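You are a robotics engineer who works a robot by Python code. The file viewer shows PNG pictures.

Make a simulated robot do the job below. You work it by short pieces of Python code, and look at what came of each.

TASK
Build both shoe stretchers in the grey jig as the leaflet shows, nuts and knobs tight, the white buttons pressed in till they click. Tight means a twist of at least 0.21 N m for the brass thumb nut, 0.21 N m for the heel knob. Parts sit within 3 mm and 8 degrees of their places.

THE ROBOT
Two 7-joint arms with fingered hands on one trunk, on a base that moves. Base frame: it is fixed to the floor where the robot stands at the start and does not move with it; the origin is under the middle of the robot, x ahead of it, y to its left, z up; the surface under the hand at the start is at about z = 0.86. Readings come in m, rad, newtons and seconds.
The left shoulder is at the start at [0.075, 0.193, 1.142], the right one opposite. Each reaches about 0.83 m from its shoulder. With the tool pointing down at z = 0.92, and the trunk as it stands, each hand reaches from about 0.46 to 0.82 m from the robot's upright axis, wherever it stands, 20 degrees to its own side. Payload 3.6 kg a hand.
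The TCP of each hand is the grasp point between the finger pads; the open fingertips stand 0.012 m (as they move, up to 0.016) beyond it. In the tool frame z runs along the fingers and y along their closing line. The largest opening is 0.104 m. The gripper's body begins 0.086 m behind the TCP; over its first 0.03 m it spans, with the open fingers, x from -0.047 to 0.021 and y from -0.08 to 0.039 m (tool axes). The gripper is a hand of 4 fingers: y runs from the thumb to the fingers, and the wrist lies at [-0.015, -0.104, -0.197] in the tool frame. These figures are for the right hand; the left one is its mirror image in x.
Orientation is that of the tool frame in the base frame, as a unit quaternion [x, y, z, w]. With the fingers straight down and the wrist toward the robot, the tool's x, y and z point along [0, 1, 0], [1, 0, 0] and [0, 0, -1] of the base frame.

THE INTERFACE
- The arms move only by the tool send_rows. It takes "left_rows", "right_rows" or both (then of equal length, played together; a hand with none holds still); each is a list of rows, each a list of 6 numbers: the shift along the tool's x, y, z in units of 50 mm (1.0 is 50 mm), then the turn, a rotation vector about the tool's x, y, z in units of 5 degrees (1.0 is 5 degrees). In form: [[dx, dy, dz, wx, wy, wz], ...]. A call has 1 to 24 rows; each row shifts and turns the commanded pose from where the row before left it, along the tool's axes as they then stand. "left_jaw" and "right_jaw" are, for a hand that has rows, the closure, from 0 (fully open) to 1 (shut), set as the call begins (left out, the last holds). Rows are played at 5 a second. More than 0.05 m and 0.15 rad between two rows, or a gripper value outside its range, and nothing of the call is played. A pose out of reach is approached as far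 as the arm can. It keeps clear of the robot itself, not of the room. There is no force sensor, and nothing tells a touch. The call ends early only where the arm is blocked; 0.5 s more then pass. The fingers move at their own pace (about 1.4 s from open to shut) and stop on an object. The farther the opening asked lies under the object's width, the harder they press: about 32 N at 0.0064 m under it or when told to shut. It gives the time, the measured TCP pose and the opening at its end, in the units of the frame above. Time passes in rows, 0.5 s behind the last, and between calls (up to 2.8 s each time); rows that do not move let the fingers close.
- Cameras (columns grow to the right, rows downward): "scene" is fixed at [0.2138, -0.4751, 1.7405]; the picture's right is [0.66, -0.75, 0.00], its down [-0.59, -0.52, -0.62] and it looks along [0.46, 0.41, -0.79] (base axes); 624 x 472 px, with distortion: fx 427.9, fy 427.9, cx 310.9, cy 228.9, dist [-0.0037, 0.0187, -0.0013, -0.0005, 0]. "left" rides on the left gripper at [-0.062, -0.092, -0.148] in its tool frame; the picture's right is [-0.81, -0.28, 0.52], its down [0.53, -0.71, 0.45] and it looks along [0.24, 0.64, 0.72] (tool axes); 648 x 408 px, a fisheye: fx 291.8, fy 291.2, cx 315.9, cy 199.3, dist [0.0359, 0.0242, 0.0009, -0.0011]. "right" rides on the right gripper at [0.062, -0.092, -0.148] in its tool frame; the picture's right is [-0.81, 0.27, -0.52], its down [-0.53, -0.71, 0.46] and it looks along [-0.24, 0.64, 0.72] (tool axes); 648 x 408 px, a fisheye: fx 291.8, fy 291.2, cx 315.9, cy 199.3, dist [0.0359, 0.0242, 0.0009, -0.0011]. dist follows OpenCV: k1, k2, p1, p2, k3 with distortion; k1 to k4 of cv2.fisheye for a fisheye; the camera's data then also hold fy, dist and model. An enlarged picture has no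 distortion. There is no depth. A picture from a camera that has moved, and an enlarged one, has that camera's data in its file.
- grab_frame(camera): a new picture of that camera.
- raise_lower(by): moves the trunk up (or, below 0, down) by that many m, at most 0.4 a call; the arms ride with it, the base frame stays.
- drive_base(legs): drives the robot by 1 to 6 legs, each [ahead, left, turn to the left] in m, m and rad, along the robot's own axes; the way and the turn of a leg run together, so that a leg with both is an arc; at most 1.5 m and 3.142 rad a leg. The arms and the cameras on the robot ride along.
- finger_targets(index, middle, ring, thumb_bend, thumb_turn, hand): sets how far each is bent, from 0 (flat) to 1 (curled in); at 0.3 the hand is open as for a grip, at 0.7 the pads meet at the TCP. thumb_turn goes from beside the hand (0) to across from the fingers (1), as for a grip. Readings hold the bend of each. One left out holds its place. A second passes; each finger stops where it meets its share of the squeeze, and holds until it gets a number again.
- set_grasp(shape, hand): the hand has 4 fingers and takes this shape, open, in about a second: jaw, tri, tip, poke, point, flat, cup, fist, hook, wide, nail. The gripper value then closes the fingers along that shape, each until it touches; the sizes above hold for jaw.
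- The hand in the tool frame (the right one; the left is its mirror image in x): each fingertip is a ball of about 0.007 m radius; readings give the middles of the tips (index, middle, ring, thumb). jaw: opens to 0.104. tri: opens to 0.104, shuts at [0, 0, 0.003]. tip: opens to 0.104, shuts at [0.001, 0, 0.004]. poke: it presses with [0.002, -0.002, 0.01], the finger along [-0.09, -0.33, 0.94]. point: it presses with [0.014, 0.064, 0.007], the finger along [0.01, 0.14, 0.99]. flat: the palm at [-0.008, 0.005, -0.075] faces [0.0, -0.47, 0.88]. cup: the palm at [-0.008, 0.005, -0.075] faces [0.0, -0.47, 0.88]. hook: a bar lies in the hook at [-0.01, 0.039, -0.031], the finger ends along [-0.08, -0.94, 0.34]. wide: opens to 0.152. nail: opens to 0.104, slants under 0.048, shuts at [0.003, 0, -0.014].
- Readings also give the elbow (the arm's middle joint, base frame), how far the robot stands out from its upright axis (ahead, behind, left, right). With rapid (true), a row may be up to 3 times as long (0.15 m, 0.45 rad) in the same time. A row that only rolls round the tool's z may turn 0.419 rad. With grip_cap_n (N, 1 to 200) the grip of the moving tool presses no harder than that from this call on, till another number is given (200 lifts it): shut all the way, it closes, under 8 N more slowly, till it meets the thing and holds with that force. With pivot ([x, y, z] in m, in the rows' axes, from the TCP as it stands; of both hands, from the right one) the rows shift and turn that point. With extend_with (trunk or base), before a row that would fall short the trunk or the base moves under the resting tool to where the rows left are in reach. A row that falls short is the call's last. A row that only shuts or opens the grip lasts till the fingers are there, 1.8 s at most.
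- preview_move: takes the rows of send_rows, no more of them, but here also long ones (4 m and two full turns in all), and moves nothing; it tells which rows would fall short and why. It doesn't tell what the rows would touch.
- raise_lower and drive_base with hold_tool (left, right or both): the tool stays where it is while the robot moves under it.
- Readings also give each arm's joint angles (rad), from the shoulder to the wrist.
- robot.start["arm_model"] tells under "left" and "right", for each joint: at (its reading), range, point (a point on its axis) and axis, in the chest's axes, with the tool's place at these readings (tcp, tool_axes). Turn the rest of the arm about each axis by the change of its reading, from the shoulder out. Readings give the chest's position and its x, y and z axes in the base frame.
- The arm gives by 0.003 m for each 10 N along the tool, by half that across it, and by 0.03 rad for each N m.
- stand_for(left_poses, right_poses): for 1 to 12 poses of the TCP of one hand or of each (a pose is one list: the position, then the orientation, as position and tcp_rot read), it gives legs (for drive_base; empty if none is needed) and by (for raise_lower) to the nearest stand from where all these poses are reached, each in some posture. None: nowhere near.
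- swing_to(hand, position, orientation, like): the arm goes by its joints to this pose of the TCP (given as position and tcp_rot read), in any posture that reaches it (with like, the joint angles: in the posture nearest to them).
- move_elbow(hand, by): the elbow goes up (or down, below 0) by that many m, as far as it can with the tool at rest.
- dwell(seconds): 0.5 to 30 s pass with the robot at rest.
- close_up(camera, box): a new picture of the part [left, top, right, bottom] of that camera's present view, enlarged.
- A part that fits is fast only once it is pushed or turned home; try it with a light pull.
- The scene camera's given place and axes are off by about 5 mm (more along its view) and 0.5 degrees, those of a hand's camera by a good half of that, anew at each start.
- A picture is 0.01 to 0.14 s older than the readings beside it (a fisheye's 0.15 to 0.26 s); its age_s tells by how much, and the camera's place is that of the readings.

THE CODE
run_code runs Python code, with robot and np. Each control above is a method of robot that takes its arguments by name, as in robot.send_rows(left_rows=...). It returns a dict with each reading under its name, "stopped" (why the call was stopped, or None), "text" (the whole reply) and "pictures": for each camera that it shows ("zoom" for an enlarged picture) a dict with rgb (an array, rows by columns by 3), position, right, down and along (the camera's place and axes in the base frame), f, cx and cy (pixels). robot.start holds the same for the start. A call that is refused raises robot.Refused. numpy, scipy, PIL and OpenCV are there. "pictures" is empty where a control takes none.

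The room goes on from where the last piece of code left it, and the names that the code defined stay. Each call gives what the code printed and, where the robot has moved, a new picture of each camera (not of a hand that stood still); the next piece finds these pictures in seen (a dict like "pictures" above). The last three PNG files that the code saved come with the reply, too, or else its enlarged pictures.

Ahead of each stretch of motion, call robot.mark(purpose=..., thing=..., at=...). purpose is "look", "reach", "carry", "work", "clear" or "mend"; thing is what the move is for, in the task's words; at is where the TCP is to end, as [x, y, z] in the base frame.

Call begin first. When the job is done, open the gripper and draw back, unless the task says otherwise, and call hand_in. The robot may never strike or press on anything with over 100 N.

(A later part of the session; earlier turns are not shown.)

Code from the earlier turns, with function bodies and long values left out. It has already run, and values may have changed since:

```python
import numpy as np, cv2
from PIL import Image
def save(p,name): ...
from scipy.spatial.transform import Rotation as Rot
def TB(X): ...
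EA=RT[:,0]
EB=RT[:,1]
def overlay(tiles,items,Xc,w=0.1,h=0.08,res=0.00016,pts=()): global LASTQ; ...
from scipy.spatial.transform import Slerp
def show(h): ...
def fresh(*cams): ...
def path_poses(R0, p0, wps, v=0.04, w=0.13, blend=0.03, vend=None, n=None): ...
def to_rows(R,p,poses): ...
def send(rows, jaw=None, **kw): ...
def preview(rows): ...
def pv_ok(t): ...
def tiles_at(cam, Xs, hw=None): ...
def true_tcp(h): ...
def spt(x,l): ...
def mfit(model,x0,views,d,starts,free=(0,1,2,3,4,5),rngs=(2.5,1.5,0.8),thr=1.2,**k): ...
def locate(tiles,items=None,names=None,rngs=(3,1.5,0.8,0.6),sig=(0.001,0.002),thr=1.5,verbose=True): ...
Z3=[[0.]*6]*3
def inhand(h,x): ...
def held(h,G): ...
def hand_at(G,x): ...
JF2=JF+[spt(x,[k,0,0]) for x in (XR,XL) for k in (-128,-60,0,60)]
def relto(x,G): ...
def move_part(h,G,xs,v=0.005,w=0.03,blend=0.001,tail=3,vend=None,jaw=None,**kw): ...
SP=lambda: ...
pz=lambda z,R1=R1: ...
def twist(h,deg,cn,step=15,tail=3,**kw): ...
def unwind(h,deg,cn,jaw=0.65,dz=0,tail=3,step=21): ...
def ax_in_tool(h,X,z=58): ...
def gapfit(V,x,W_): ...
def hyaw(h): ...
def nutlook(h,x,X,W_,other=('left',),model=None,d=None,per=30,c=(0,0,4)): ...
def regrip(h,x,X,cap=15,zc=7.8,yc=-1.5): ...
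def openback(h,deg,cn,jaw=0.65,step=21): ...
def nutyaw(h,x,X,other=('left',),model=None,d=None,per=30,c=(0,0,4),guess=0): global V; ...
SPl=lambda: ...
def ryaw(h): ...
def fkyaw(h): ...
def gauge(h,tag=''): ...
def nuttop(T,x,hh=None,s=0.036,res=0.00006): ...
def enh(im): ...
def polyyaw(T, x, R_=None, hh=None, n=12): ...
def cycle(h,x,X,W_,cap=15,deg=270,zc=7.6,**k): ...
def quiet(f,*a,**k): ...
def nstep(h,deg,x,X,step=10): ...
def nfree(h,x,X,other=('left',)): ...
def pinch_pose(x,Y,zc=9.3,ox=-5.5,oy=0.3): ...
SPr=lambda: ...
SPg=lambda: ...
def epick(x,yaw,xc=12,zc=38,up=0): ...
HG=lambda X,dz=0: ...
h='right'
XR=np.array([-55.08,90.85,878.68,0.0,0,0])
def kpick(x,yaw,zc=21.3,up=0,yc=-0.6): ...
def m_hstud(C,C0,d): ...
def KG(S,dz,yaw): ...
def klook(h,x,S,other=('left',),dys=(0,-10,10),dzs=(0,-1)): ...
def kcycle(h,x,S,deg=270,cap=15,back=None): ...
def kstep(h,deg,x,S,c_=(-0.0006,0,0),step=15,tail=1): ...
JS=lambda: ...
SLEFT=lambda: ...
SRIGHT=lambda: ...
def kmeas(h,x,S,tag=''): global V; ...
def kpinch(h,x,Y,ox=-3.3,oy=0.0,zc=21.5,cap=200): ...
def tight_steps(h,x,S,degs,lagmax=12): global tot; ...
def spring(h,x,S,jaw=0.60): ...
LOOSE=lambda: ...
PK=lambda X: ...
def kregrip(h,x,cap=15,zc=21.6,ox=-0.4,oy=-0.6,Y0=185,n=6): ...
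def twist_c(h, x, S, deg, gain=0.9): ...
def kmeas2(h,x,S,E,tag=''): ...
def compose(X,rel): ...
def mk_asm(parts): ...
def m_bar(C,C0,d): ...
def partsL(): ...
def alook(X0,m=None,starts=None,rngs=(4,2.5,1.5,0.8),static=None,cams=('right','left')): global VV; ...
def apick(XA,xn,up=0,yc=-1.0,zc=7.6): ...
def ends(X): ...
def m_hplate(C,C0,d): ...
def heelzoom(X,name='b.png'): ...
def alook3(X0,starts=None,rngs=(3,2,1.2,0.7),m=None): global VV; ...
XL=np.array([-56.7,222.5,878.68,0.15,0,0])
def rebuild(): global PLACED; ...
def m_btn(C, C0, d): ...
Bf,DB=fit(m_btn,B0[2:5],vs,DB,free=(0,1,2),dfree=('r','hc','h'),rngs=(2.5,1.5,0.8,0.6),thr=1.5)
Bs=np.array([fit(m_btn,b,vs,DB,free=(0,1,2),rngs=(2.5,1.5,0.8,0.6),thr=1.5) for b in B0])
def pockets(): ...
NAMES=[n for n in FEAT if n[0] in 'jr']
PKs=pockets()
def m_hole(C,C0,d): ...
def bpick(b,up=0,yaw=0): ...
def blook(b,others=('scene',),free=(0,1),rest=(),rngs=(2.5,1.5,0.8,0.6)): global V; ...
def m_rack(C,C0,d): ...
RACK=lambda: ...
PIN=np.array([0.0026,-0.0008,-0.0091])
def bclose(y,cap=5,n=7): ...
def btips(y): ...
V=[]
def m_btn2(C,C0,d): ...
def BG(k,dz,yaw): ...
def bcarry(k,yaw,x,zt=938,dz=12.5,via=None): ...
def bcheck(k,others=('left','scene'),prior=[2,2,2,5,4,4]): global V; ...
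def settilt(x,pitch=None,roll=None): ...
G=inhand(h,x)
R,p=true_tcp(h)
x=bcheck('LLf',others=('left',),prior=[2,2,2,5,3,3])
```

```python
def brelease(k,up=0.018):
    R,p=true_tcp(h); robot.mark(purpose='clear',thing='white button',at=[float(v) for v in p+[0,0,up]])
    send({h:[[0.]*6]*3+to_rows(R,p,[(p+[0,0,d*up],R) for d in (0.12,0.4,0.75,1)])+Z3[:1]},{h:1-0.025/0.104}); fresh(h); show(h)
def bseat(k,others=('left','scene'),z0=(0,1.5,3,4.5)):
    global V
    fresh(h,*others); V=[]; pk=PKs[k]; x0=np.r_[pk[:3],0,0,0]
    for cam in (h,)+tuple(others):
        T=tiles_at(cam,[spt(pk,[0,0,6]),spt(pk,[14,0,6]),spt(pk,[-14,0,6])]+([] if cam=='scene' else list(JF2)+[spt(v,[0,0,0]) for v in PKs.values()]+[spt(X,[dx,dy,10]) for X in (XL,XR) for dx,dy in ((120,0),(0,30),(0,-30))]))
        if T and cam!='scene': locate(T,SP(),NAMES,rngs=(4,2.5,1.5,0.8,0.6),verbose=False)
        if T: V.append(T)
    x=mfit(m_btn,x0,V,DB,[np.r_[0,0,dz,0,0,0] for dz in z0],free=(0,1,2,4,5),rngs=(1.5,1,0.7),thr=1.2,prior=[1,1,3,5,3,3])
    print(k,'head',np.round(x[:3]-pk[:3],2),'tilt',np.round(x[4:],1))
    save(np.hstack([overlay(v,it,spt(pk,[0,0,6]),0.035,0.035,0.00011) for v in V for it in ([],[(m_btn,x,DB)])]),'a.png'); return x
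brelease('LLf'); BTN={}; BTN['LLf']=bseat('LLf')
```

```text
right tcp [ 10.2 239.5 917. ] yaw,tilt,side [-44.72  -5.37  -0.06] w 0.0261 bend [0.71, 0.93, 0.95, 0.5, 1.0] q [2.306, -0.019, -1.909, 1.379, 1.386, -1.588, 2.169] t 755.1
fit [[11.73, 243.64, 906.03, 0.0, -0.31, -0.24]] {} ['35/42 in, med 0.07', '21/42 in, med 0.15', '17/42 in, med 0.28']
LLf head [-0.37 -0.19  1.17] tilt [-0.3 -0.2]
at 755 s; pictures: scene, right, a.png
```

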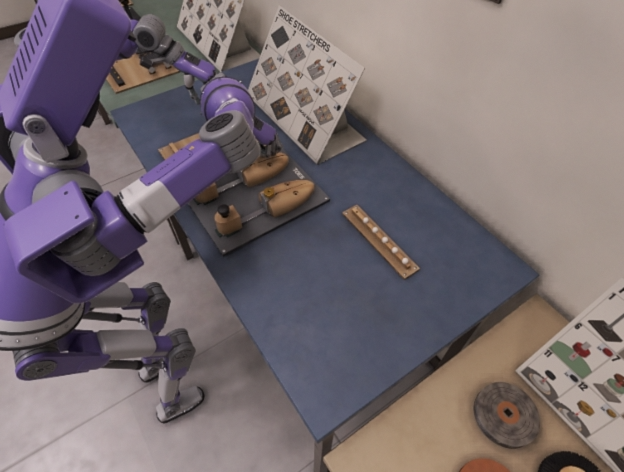

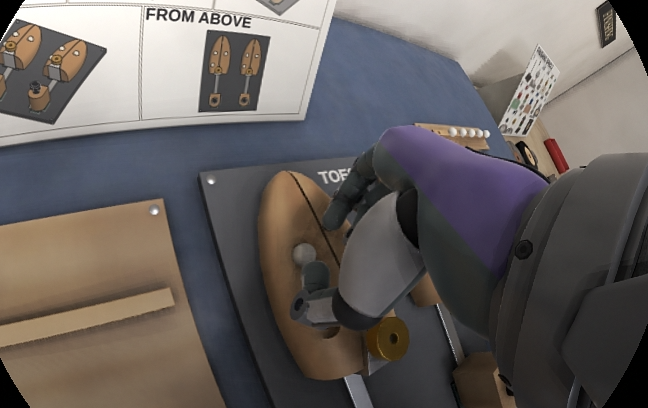

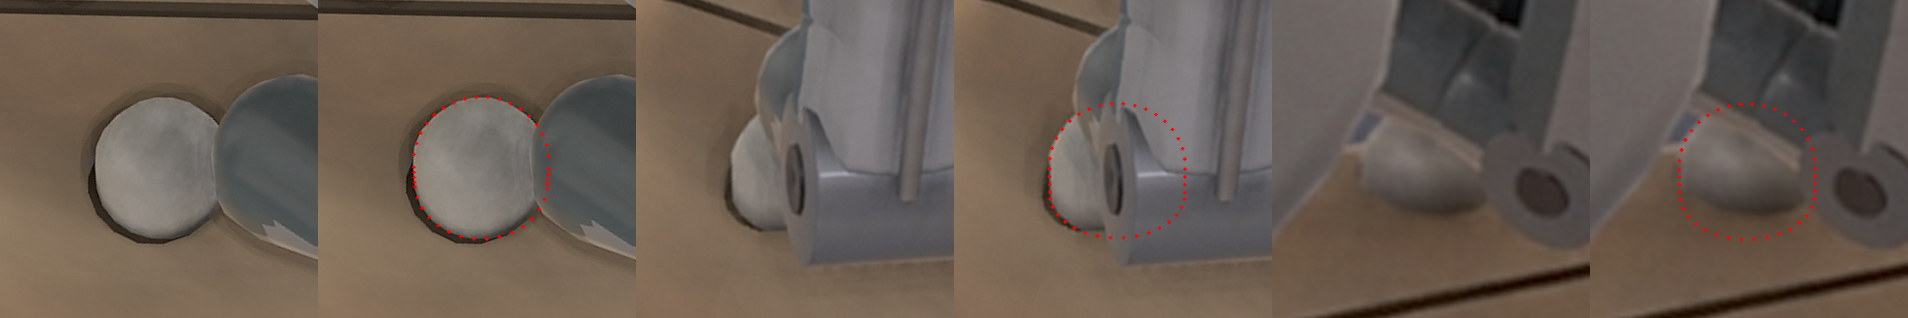

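```python
def bfetch(i,zt=0.945,via=None):
    global G
    robot.mark(purpose='reach',thing='white button',at=[float(v) for v in bpick(Bs[i])[0]])
    p1,R1=bpick(Bs[i],up=3.5); R0,p0=true_tcp(h); d=p1-p0
    wps=[(np.r_[(p0+0.07*d)[:2],zt-0.004],Slerp([0,1],Rot.from_matrix([R0,R1]))(0.08).as_matrix())]+(via or [])+[(np.r_[(p0+0.72*d)[:2],zt-0.005],R1),(p1+[0,0,0.02],R1),(p1,R1)]
    rows=to_rows(R0,p0,path_poses(R0,p0,wps,v=0.04,w=0.12,blend=0.012,vend=0.004))+Z3[:2]
    t=preview({h:rows}); assert pv_ok(t),t
    assert send({h:rows},{h:1-0.028/0.104}); fresh(h); show(h)
    return blook(Bs[i],others=('left',),rest=Bs[i+1:])
def bgrip(i,y):
    global G
    bclose(y); y=blook(y,others=('left',),rest=Bs[i+1:]); tp=btips(y)
    x=settilt(np.r_[y[:3]+[0,0,-0.3],0,0,0],pitch=-5,roll=0.5); G=inhand(h,x); return x
y=bfetch(1)
R,p=true_tcp(h); e=(R.T@(spt(y,[0,0,0])-p)-PIN)*1000
if np.abs(e[:2]).max()<4.5: x=bgrip(1,y)
```

```text
right tcp [121.7 -98.9 878.9] yaw,tilt,side [-0.14 -0.02  0.16] w 0.027 bend [0.71, 0.93, 0.95, 0.5, 1.0] q [2.229, 0.845, -2.018, 1.398, 1.264, -0.721, 0.784] t 758.1
locate r272 [ 0.3 -2.2  0.2  3.9  0.3 -2. ] 337/390 in true tcp [122.9 -98.2 878.9]
locate l188 [ 1.2  1.2  1.7  1.  -2.5  1.4] 1470/2439 in true tcp [-44.8 440.8 998.2]
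fit [[123.0, -96.14, 883.5, 0.0, 0.0, 0.0]] {} ['41/42 in, med 0.04']
button in tool [-0.6  0.9  4.5] moved [-0.3 -0.   0. ] [0.0022, 0.0203, -0.0142] [0.0019, -0.0208, -0.0149]
corr [-0.6  0.9  4.5  0.3 -0.1 -0.1]
right tcp [123.9 -99.7 874.7] yaw,tilt,side [-0.14  0.14  0.18] w 0.0088 bend [0.74, 0.99, 1.0, 0.5, 1.0] q [2.218, 0.838, -2.016, 1.381, 1.267, -0.714, 0.775] t 760.5
locate r273 [ 0.4 -1.8  0.4  3.2  0.5 -0.4] 331/384 in true tcp [125.2 -98.8 875.1]
locate l189 [ 1.1  1.1  1.8  0.9 -2.4  1.6] 1477/2433 in true tcp [-44.8 440.8 998.2]
fit [[123.22, -95.67, 883.5, 0.0, 0.0, 0.0]] {} ['25/42 in, med 0.08']
button in tool [ 0.6 -1.2  0.7] moved [0.2 0.5 0. ] [0.0043, 0.0114, -0.0123] [0.0029, -0.0137, -0.016]
tips rel button (tool axes, z up) [[1.1, 13.4, 3.9], [-0.3, -11.7, 7.6]]
at 761 s; pictures: scene, right, a.png
```

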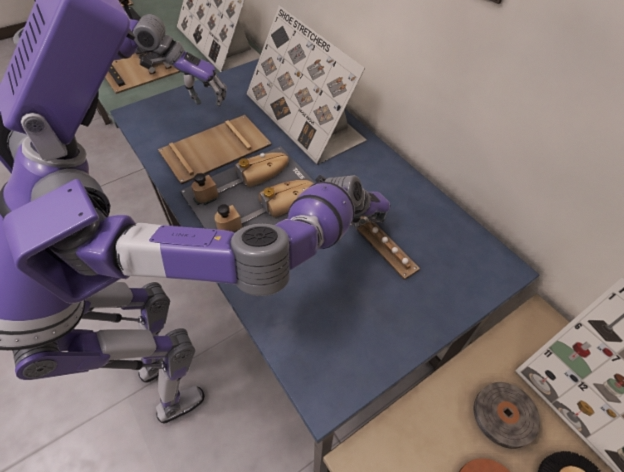

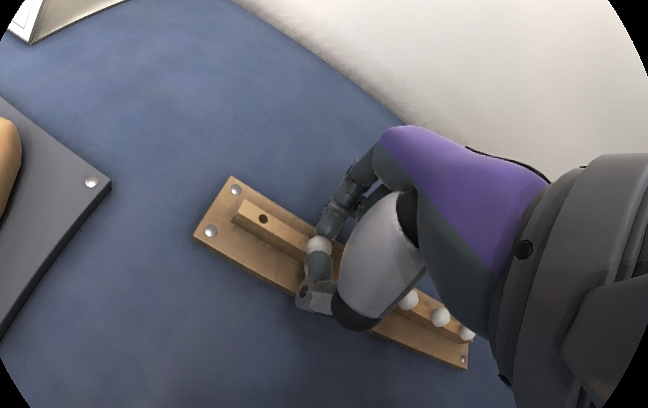

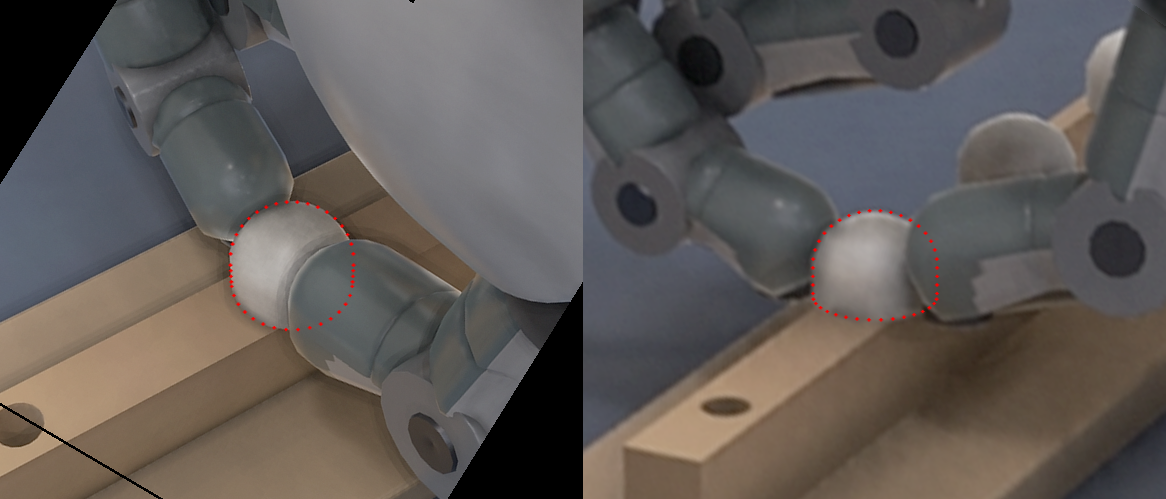

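```python
def bcarry(k,yaw,x,zt=940,dz=12.0,via=None):
    goal=BG(k,dz,yaw); d=goal[:2]-x[:2]
    robot.mark(purpose='carry',thing='white button',at=[float(v) for v in hand_at(G,BG(k,5,yaw))[0]])
    R,p=true_tcp(h); x1=held(h,G)
    xs=[np.r_[x[:2]+0.10*d,zt-8,0.1*yaw,x1[4]*0.8,x1[5]*0.8]]+(via or [np.r_[x[:2]+0.93*d,zt,yaw,0,0]])+[goal]
    lift=[(p+[0,0,d_],R) for d_ in (0.003,0.009,0.017)]
    rows=to_rows(R,p,lift+path_poses(R,lift[-1][0],[hand_at(G,x_) for x_ in xs],v=0.035,w=0.12,blend=0.012,vend=0.005))+Z3
    t=preview({h:rows}); assert pv_ok(t),t
    assert send({h:rows}); fresh(h); show(h)
bcarry('LLr',-12,x,zt=950,via=[np.array([-20,228,953,-12,0,0.]),np.r_[PKs['LLr'][:2]+[1,1],946,-12,0,0]])
x=bcheck('LLr',others=('left',),prior=[2,2,2,5,4,2])
```

```text
right tcp [-38.6 244.5 915.1] yaw,tilt,side [-11.91  -5.46  -0.53] w 0.0086 bend [0.74, 0.99, 1.0, 0.5, 1.0] q [2.356, 0.136, -1.922, 1.772, 1.227, -1.379, 1.909] t 764.8
fit [[-39.89, 249.03, 922.73, -11.68, 4.64, -2.68]] {} ['29/42 in, med 0.09', '37/51 in, med 0.05']
head [-4.81  0.41 11.78] tip [-5.53  0.18  3.72] axis lean a,b (deg) [5.1 1.7] in-hand [-0.74  0.37  0.19  0.02  4.06 -2.43] [0.0043, 0.0114, -0.0123] [0.0029, -0.0137, -0.016]
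at 765 s; pictures: scene, right, a.png
```

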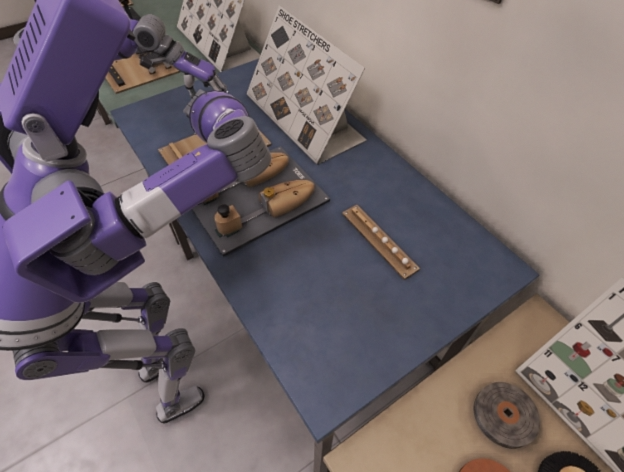

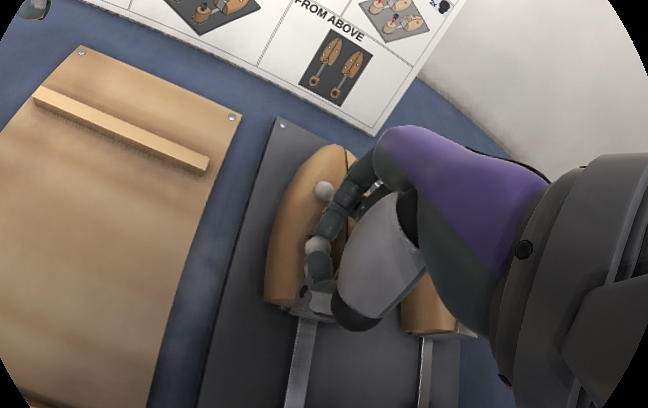

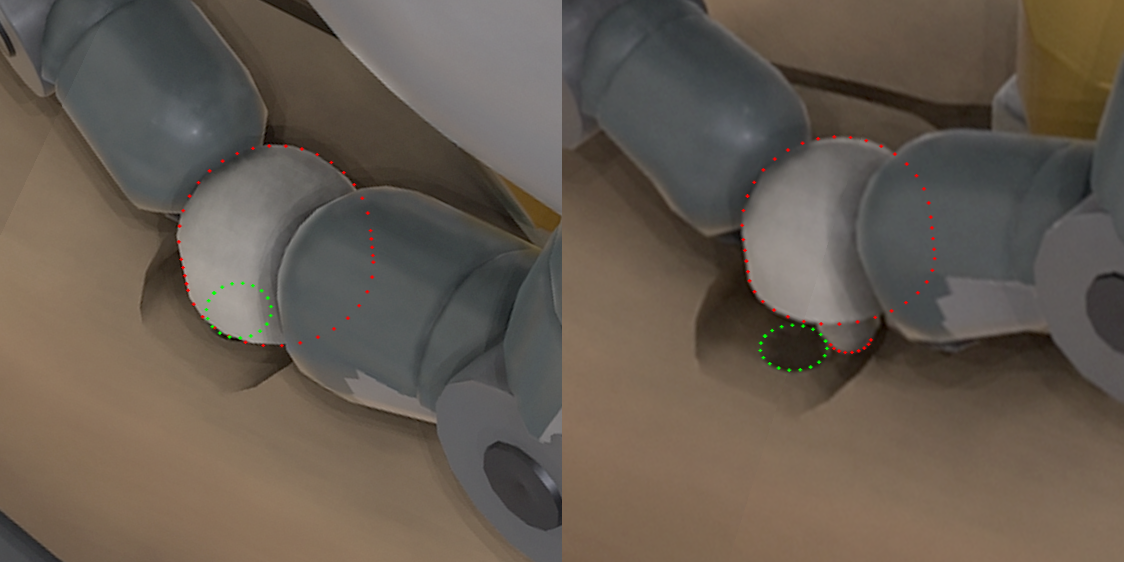

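```python
def binsert(k,yaw,x,others=('left',),prior=[2,2,2,5,2,2]):
    global G
    G=inhand(h,x)
    tip=TB(spt(x,[0,0,-DB['sl']]))*1000-PKs[k][:3]
    if np.hypot(*tip[:2])>0.9:
        move_part(h,G,[BG(k,10.6,yaw),BG(k,9.7,yaw)],v=0.0025,w=0.035,tail=3,blend=0.0003)
        x=bcheck(k,others=others,prior=prior); G=inhand(h,x); tip=TB(spt(x,[0,0,-DB['sl']]))*1000-PKs[k][:3]
    if np.hypot(*tip[:2])>2.0: print('not in line'); return x
    z=x[2]-PKs[k][2]
    move_part(h,G,[BG(k,min(z,9.0),yaw),BG(k,4.9,yaw)],v=0.0013,w=0.03,tail=3,blend=0.0003)
    return bcheck(k,others=others,prior=[2,2,2,5,3,3])
x=binsert('LLr',-12,x)
```

```text
right tcp [-30.1 242.8 912.7] yaw,tilt,side [-12.34  -0.72   2.33] w 0.0086 bend [0.74, 0.99, 1.0, 0.5, 1.0] q [2.353, 0.15, -1.946, 1.826, 1.114, -1.372, 2.011] t 766.5
fit [[-32.86, 247.85, 920.97, -12.04, 0.39, 0.19]] {} ['27/42 in, med 0.04', '34/51 in, med 0.03']
head [ 2.21 -0.76 10.02] tip [ 2.17 -0.72  1.92] axis lean a,b (deg) [ 0.3 -0.3] in-hand [ 0.23 -0.13 -0.39 -0.    0.4  -0.02] [0.0041, 0.0094, -0.0136] [0.0029, -0.0137, -0.016]
not in line
at 767 s; pictures: scene, right, a.png
```

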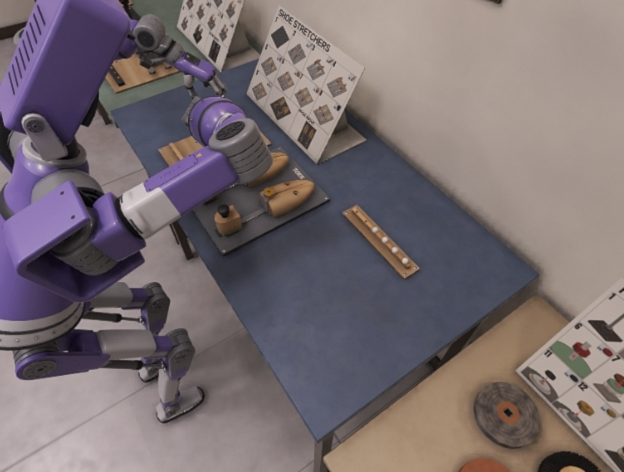

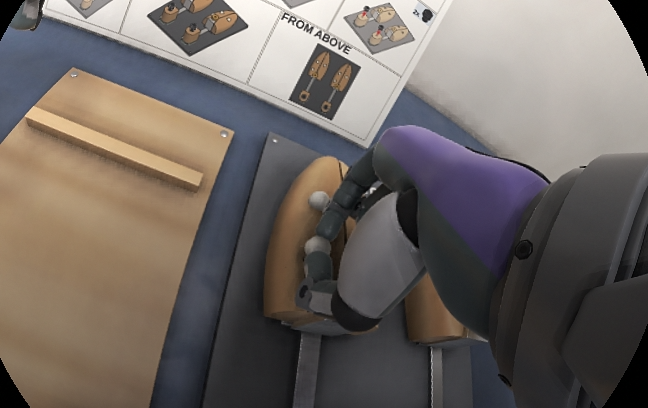

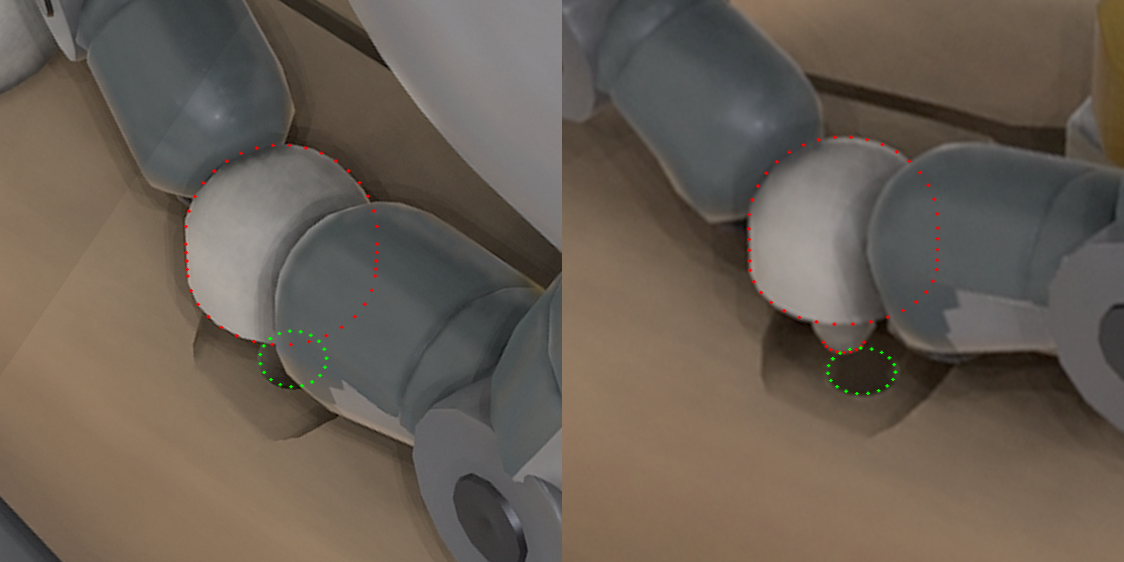

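```python
x=binsert('LLr',-12,x)
```

```text
right tcp [-34.2 244.8 912.4] yaw,tilt,side [-12.15  -0.27   2.18] w 0.0086 bend [0.74, 0.99, 1.0, 0.5, 1.0] q [2.353, 0.143, -1.948, 1.829, 1.107, -1.379, 2.023] t 767.8
fit [[-34.58, 249.09, 920.05, -12.0, -0.2, -0.45]] {} ['31/42 in, med 0.06', '35/51 in, med 0.03']
head [0.5  0.48 9.1 ] tip [0.51 0.41 1.  ] axis lean a,b (deg) [-0.1  0.5] in-hand [-0.05 -0.01  0.02  0.   -0.13 -0.47] [0.0041, 0.0094, -0.0136] [0.0029, -0.0137, -0.016]
right tcp [-34.7 243.6 908.2] yaw,tilt,side [-12.25  -0.27   2.18] w 0.0087 bend [0.74, 0.99, 1.0, 0.5, 1.0] q [2.346, 0.143, -1.951, 1.833, 1.096, -1.379, 2.028] t 769.7
fit [[-35.46, 248.23, 916.88, -12.08, -2.19, -0.83]] {} ['30/42 in, med 0.05', '27/42 in, med 0.04']
head [-0.38 -0.39  5.93] tip [-0.1  -0.57 -2.17] axis lean a,b (deg) [-2.   1.3] in-hand [-0.35 -0.15  0.4  -0.02 -2.01 -0.38] [0.0048, 0.0097, -0.0141] [0.002, -0.0144, -0.0152]
at 770 s; pictures: scene, right, a.png
```

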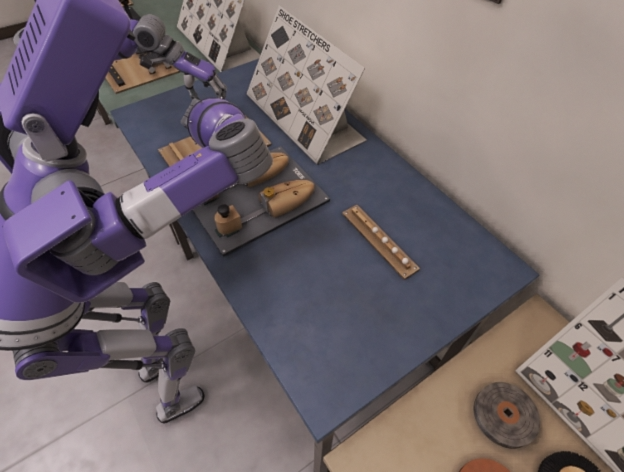

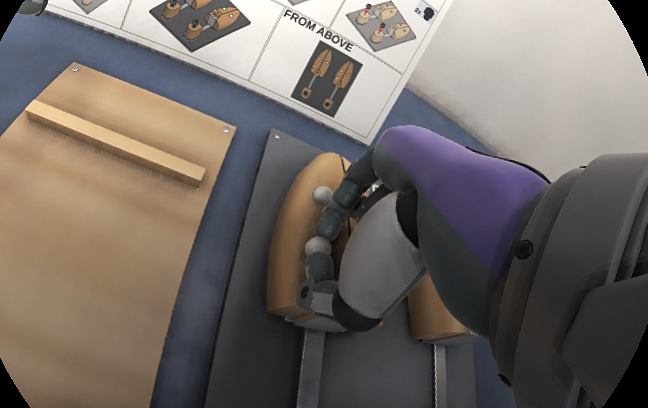

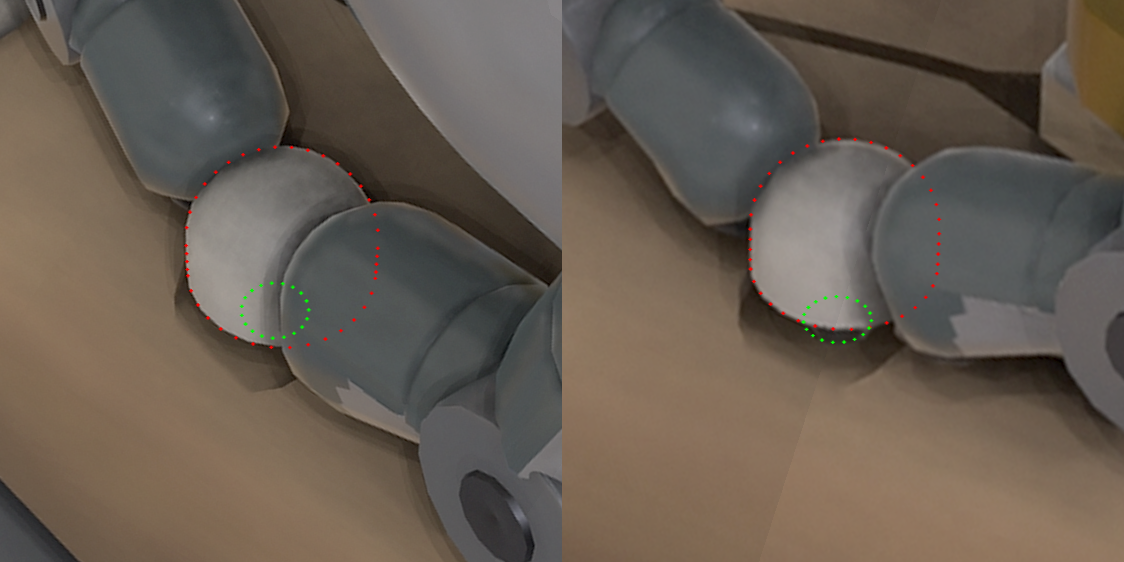

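```python
brelease('LLr',up=0.03); BTN['LLr']=bseat('LLr',others=('left',))
import shutil; shutil.copy('a.png','b.png'); save(np.array(Image.open('b.png')),'b.png') if 'Image' in globals() else None
if BTN['LLr'][2]-PKs['LLr'][2]<2.5:
    y=bfetch(2,zt=0.955)
    R,p=true_tcp(h); e=(R.T@(spt(y,[0,0,0])-p)-PIN)*1000
    if np.abs(e[:2]).max()<4.5: x=bgrip(2,y)
```

```text
right tcp [-35.3 242.5 938.3] yaw,tilt,side [-12.15  -0.27   2.18] w 0.0256 bend [0.71, 0.93, 0.95, 0.5, 1.0] q [2.391, 0.157, -1.913, 1.843, 1.154, -1.4, 1.995] t 772.4
fit [[-35.48, 248.98, 912.46, 0.0, 0.02, -0.52]] {} ['34/42 in, med 0.04', '37/42 in, med 0.06']
LLr head [-0.4   0.36  1.51] tilt [ 0.  -0.5]
right tcp [ 124.2 -136.9  875.2] yaw,tilt,side [ 0.18 -0.2   0.3 ] w 0.0278 bend [0.71, 0.93, 0.95, 0.5, 1.0] q [2.238, 0.88, -2.054, 1.325, 1.386, -0.665, 0.621] t 775.8
locate r279 [ 0.5 -1.2  1.7  0.1  2.8  5.3] 262/359 in true tcp [ 124.6 -137.2  875.5]
locate l195 [ 1.1  1.1  1.7  1.  -2.6  1.6] 1424/2398 in true tcp [-44.7 440.8 998.3]
fit [[123.25, -134.45, 883.5, 0.0, 0.0, 0.0]] {} ['42/42 in, med 0.04']
button in tool [ 0.2 -0.6  1.1] moved [-0.1 -0.5  0. ] [0.0018, 0.0212, -0.0132] [0.0019, -0.0221, -0.0151]
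corr [ 0.1 -0.5  1.1 -0.1 -0.4 -0.2]
right tcp [ 123.2 -138.1  874.5] yaw,tilt,side [ 0.02 -0.12 -0.34] w 0.0086 bend [0.74, 0.98, 1.0, 0.5, 1.0] q [2.239, 0.878, -2.058, 1.33, 1.365, -0.667, 0.637] t 777.7
locate r280 [ 1.2 -1.6  0.1  3.8  0.8 -1.6] 297/355 in true tcp [ 124.1 -136.5  874.2]
locate l196 [ 1.   1.3  1.7  1.1 -2.5  1.6] 1418/2392 in true tcp [-44.8 440.9 998.2]
fit [[122.48, -134.57, 883.5, 0.0, 0.0, 0.0]] {} ['28/42 in, med 0.06']
button in tool [-0.7 -0.8 -0.2] moved [-0.8 -0.1  0. ] [0.0033, 0.0118, -0.0128] [0.0025, -0.0136, -0.0154]
tips rel button (tool axes, z up) [[1.4, 13.4, 3.5], [0.6, -12.0, 6.1]]
at 778 s; pictures: scene, right, b.png, a.png
```

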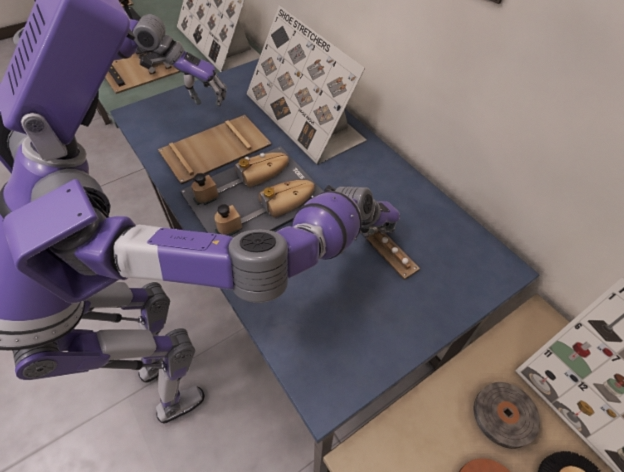

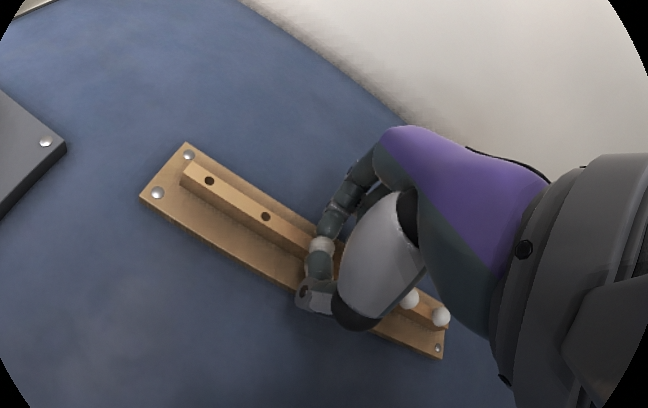

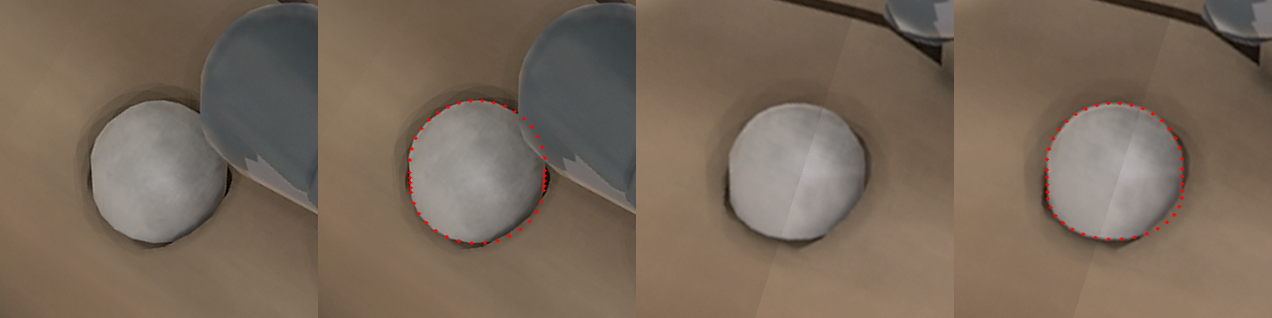

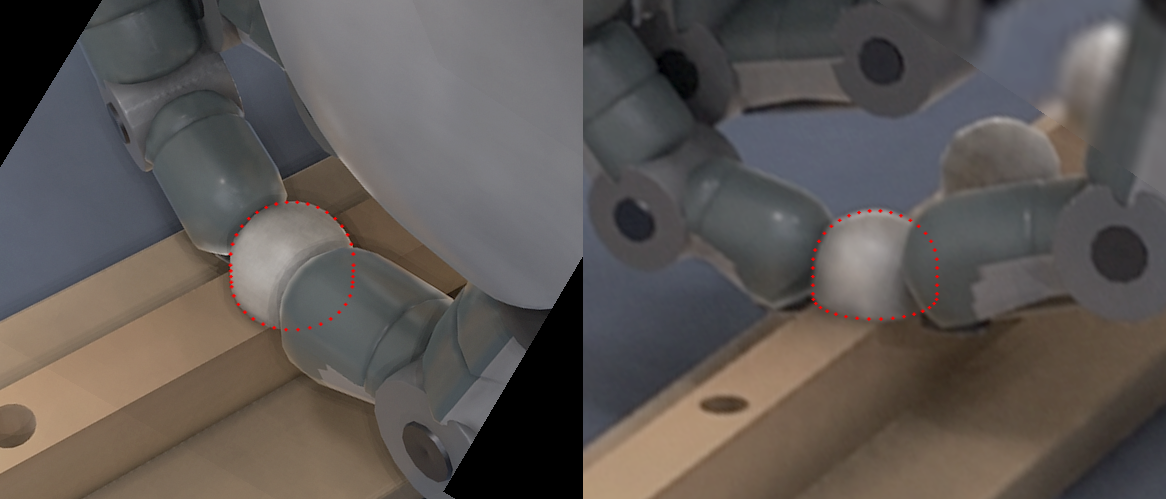

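```python
x=settilt(x,pitch=-2,roll=0.0); G=inhand(h,x)
def bcarry(k,yaw,x,zt=936,dz=12.0,via=None):
    goal=BG(k,dz,yaw); d=goal[:2]-x[:2]
    robot.mark(purpose='carry',thing='white button',at=[float(v) for v in hand_at(G,BG(k,5,yaw))[0]])
    R,p=true_tcp(h); x1=held(h,G)
    xs=[np.r_[x[:2]+0.15*d,zt-8,0.15*yaw,x1[4]*0.8,x1[5]*0.8]]+(via or [np.r_[x[:2]+0.94*d,zt,yaw,0,0]])+[goal]
    lift=[(p+[0,0,d_],R) for d_ in (0.003,0.009,0.017)]
    rows=to_rows(R,p,lift+path_poses(R,lift[-1][0],[hand_at(G,x_) for x_ in xs],v=0.033,w=0.12,blend=0.012,vend=0.003))+Z3+Z3[:1]
    t=preview({h:rows}); assert pv_ok(t),t
    assert send({h:rows}); fresh(h); show(h)
bcarry('LRf',45,x)
x=bcheck('LRf',others=('left',),prior=[2,2,2,5,4,2])
if abs(relto(x,held(h,G))[2])<1.5 and np.abs(x[4:]).max()<9: x=binsert('LRf',45,x)
```

```text
right tcp [ 13.5 200.2 909.9] yaw,tilt,side [45.16 -1.99 -0.21] w 0.0087 bend [0.74, 1.0, 1.0, 0.5, 1.0] q [2.327, 0.461, -1.977, 1.707, 1.396, -0.705, 0.593] t 782.0
fit [[11.64, 202.17, 919.24, 45.11, -2.8, -0.55]] {} ['29/42 in, med 0.04', '37/51 in, med 0.08']
head [ 0.07  0.8  14.38] tip [0.41 1.03 6.29] axis lean a,b (deg) [-2.4 -1.6] in-hand [-0.11  0.15  0.68  0.01 -2.84 -0.7 ] [0.0033, 0.0118, -0.0128] [0.0025, -0.0136, -0.0154]
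right tcp [ 13.9 198.6 905.3] yaw,tilt,side [45.17 -4.48  0.22] w 0.0087 bend [0.74, 1.0, 1.0, 0.5, 1.0] q [2.32, 0.443, -1.972, 1.674, 1.461, -0.738, 0.541] t 783.5
fit [[10.62, 200.49, 914.98, 45.0, 0.08, 0.13]] {} ['29/42 in, med 0.04', '35/51 in, med 0.07']
head [-0.95 -0.87 10.12] tip [-0.97 -0.87  2.02] axis lean a,b (deg) [ 0.1 -0. ] in-hand [ 0.01 -0.09 -0.18 -0.    0.36  0.08] [0.0033, 0.0118, -0.0128] [0.0025, -0.0136, -0.0154]
right tcp [ 14.1 199.6 901.3] yaw,tilt,side [45.18 -4.53  0.32] w 0.009 bend [0.74, 1.0, 1.0, 0.5, 1.0] q [2.309, 0.436, -1.972, 1.663, 1.456, -0.735, 0.539] t 785.6
fit [[11.72, 201.78, 911.32, 44.99, -0.61, 0.39]] {} ['29/42 in, med 0.04', '30/51 in, med 0.12']
head [0.15 0.42 6.46] tip [ 0.17  0.52 -1.64] axis lean a,b (deg) [-0.2 -0.7] in-hand [-0.09  0.02  0.44  0.   -0.79  0.35] [0.0044, 0.0097, -0.0148] [0.0025, -0.0136, -0.0154]
at 786 s; pictures: scene, right, a.png
```

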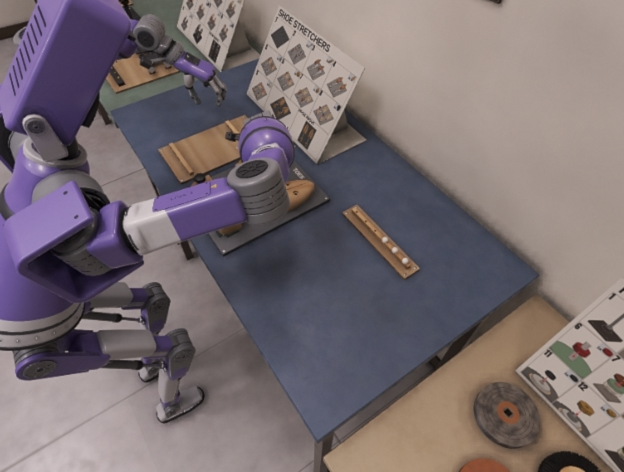

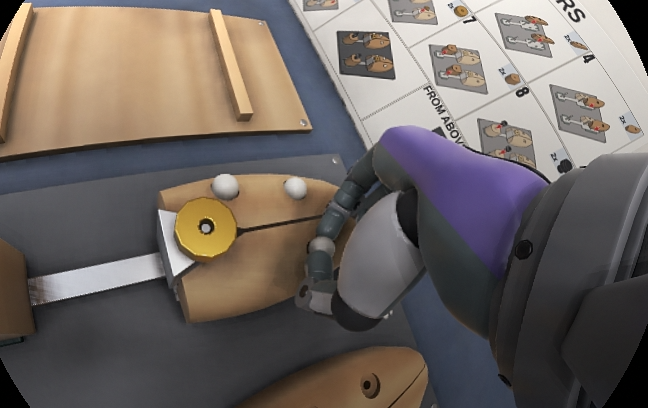

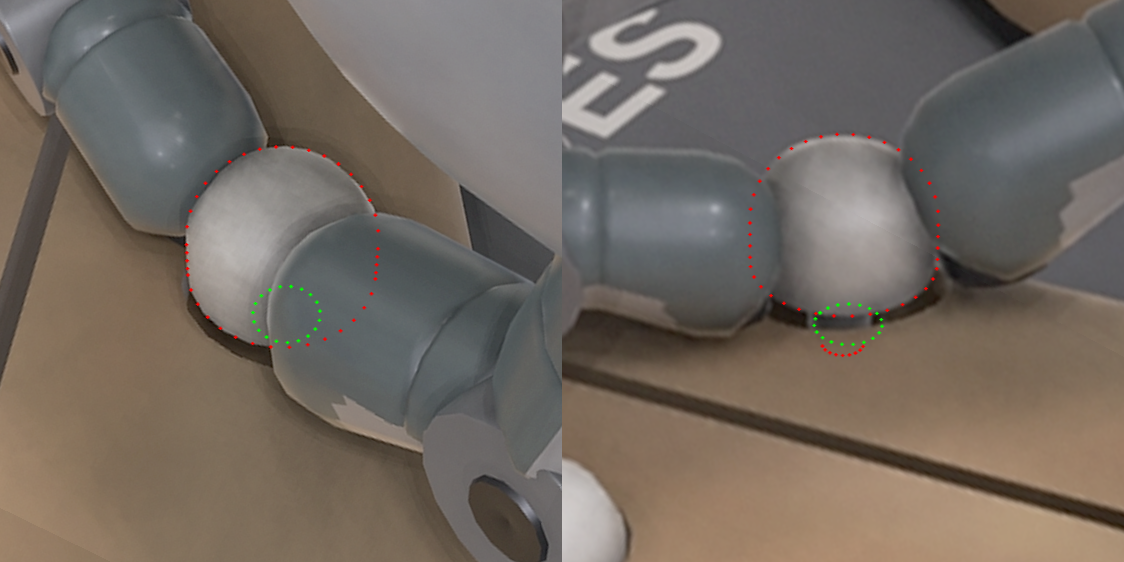

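```python
def bnudge(k,x,d=0.0015):
    R,p=true_tcp(h); e=PKs[k][:2]-x[:2]
    send({h:to_rows(R,p,[(p+(EA*e[0]+EB*e[1])/1000*0.7*f-[0,0,d*f],R) for f in (0.5,1)])}); fresh(h)
bnudge('LRf',x); brelease('LRf',up=0.02); BTN['LRf']=bseat('LRf',others=('left',))
save(np.array(Image.open('a.png')),'b.png')
if BTN['LRf'][2]-PKs['LRf'][2]<2.5:
    y=bfetch(3,zt=0.935)
    R,p=true_tcp(h); e=(R.T@(spt(y,[0,0,0])-p)-PIN)*1000
    if np.abs(e[:2]).max()<4.5: PIN[2]=-0.0087; x=bgrip(3,y)
```

```text
right tcp [ 12.5 198.6 917.2] yaw,tilt,side [45.27 -4.83  0.16] w 0.0253 bend [0.71, 0.93, 0.95, 0.5, 1.0] q [2.332, 0.436, -1.963, 1.663, 1.491, -0.757, 0.524] t 789.1
fit [[11.21, 201.53, 906.24, 0.0, 0.12, 0.79]] {} ['22/42 in, med 0.11', '26/42 in, med 0.07']
LRf head [-0.36  0.16  1.38] tilt [0.1 0.8]
right tcp [ 122.9 -177.8  876.9] yaw,tilt,side [-0.14  0.12  0.34] w 0.0271 bend [0.71, 0.93, 0.95, 0.5, 1.0] q [2.253, 0.916, -2.087, 1.25, 1.517, -0.625, 0.452] t 792.1
locate r286 [-0.4 -1.5  1.2  2.2 -0.4 -0.1] 226/272 in true tcp [ 124.3 -177.1  875.5]
locate l201 [ 1.3  1.6  2.4  0.3 -1.8  1.4] 1439/2379 in true tcp [-44.7 440.8 997.4]
fit [[123.2, -172.39, 883.5, 0.0, 0.0, 0.0]] {} ['42/42 in, med 0.03']
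button in tool [ 2.2 -0.3  1.1] moved [-0.2 -0.2  0. ] [0.002, 0.0213, -0.0127] [0.0012, -0.0221, -0.0153]
corr [ 2.1 -0.3  0.7  0.2 -0.3 -0.1]
right tcp [ 122.4 -175.6  876.3] yaw,tilt,side [ 0.02 -0.3  -0.2 ] w 0.0088 bend [0.74, 0.99, 1.0, 0.5, 1.0] q [2.253, 0.909, -2.089, 1.251, 1.506, -0.632, 0.464] t 794.2
locate r287 [-0.3 -1.7  1.2  2.9  0.6 -0.2] 254/313 in true tcp [ 124.5 -174.8  876.1]
locate l202 [ 1.1  1.2  1.7  1.1 -2.6  1.5] 1451/2383 in true tcp [-44.8 440.8 998.2]
fit [[122.62, -171.86, 883.5, 0.0, 0.0, 0.0]] {} ['27/42 in, med 0.05']
button in tool [ 0.3 -1.1  1.3] moved [-0.6  0.5  0. ] [0.0037, 0.0112, -0.013] [0.0021, -0.0141, -0.0143]
tips rel button (tool axes, z up) [[0.8, 13.1, 5.6], [-0.8, -12.2, 6.9]]
at 794 s; pictures: scene, right, b.png, a.png
```

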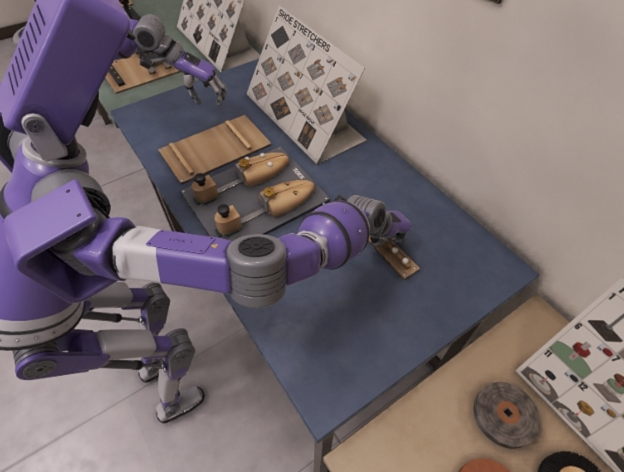

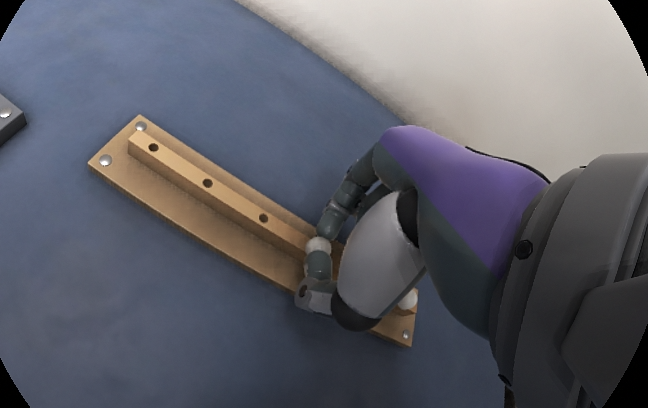

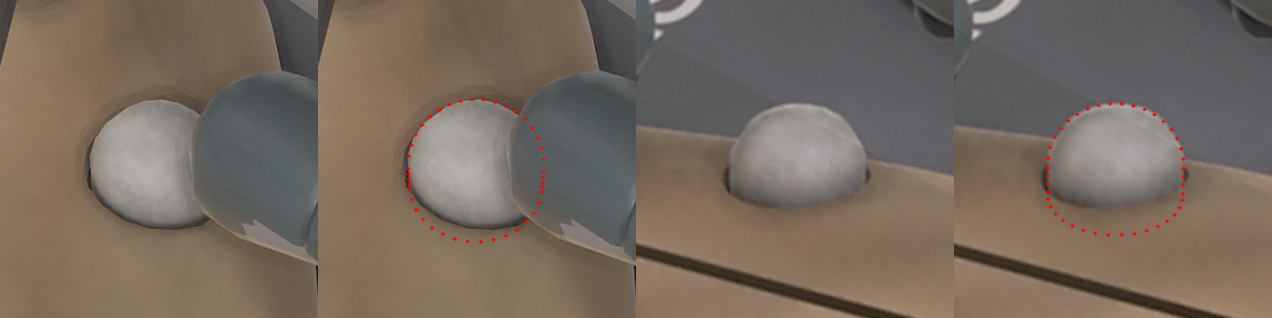

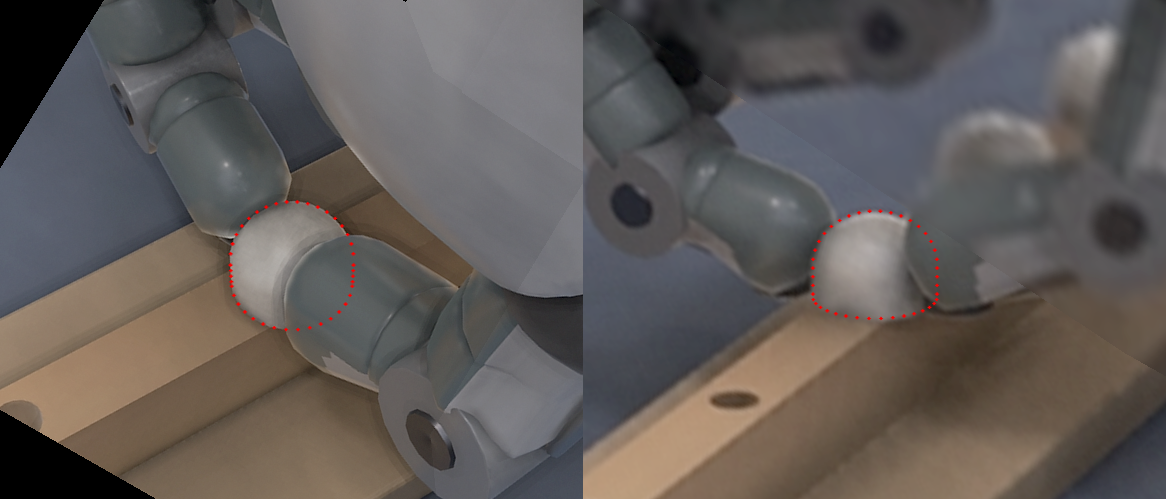

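```python
import inspect
k='RLr'; yaw=-12
x=settilt(x,pitch=-3,roll=0); G=inhand(h,x)
a_,b_=PKs[k][:2]
bcarry(k,yaw,x,zt=950,via=[np.array([a_+18,b_-12,953,-12,0,0]), np.r_[PKs[k][:2]+[1,1],946,-12,0,0]])
x=bcheck(k,others=('left',),prior=[2,2,2,5,4,2])
```

```text
right tcp [-33.7 114.3 916.2] yaw,tilt,side [-12.11  -3.36  -0.21] w 0.0085 bend [0.74, 0.99, 1.0, 0.5, 1.0] q [2.416, 0.531, -2.033, 2.058, 1.082, -1.3, 1.852] t 798.5
fit [[-34.74, 118.28, 923.35, -11.99, 1.42, -1.03]] {} ['29/42 in, med 0.08', '48/63 in, med 0.08']
head [-0.57  1.85 12.42] tip [-0.8   1.75  4.33] axis lean a,b (deg) [1.6 0.7] in-hand [-0.31  0.15  0.22  0.    1.24 -0.99] [0.0037, 0.0112, -0.013] [0.002, -0.014, -0.0146]
at 799 s; pictures: scene, right, a.png
```

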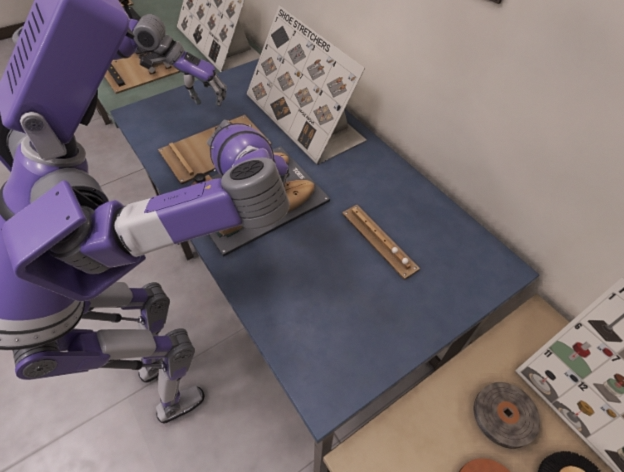

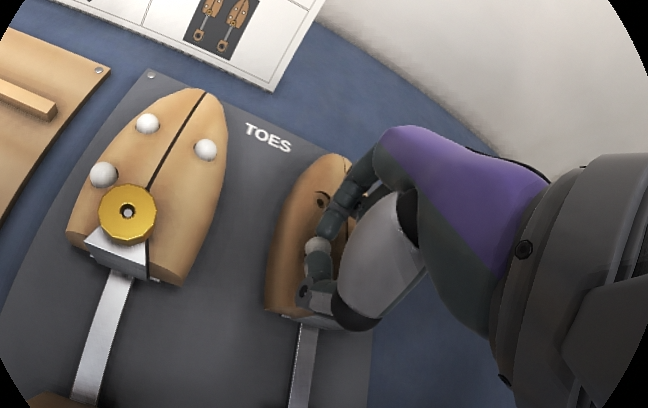

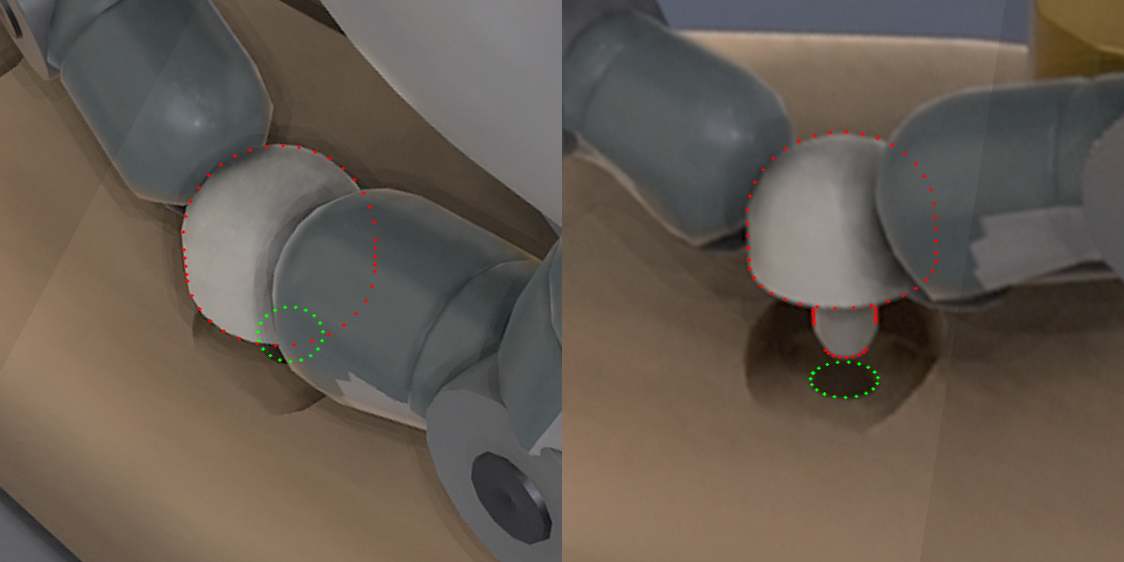

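```python
x=binsert(k,yaw,x)
```

```text
right tcp [-33.6 111.7 914.1] yaw,tilt,side [-11.99  -1.78   0.83] w 0.0085 bend [0.74, 0.99, 1.0, 0.5, 1.0] q [2.407, 0.546, -2.042, 2.082, 1.03, -1.297, 1.885] t 799.8
fit [[-34.26, 115.48, 920.55, -11.95, -1.03, -0.59]] {} ['28/42 in, med 0.05', '47/63 in, med 0.08']
head [-0.1  -0.95  9.62] tip [ 0.03 -1.06  1.53] axis lean a,b (deg) [-0.9  0.8] in-hand [-0.13 -0.29 -0.02 -0.   -0.9  -0.54] [0.0037, 0.0112, -0.013] [0.002, -0.014, -0.0146]
right tcp [-34.8 113.6 908.3] yaw,tilt,side [-12.07  -2.97   1.3 ] w 0.0085 bend [0.74, 0.99, 1.0, 0.5, 1.0] q [2.393, 0.55, -2.039, 2.07, 1.038, -1.281, 1.874] t 801.7
fit [[-34.59, 116.82, 915.65, -11.92, 1.0, 1.18]] {} ['27/42 in, med 0.07', '43/63 in, med 0.08']
head [-0.43  0.39  4.72] tip [-0.53  0.58 -3.38] axis lean a,b (deg) [ 0.7 -1.4] in-hand [ 0.09 -0.05 -0.31  0.    0.91  1.34] [0.0037, 0.0112, -0.013] [0.002, -0.014, -0.0146]
at 802 s; pictures: scene, right, a.png
```

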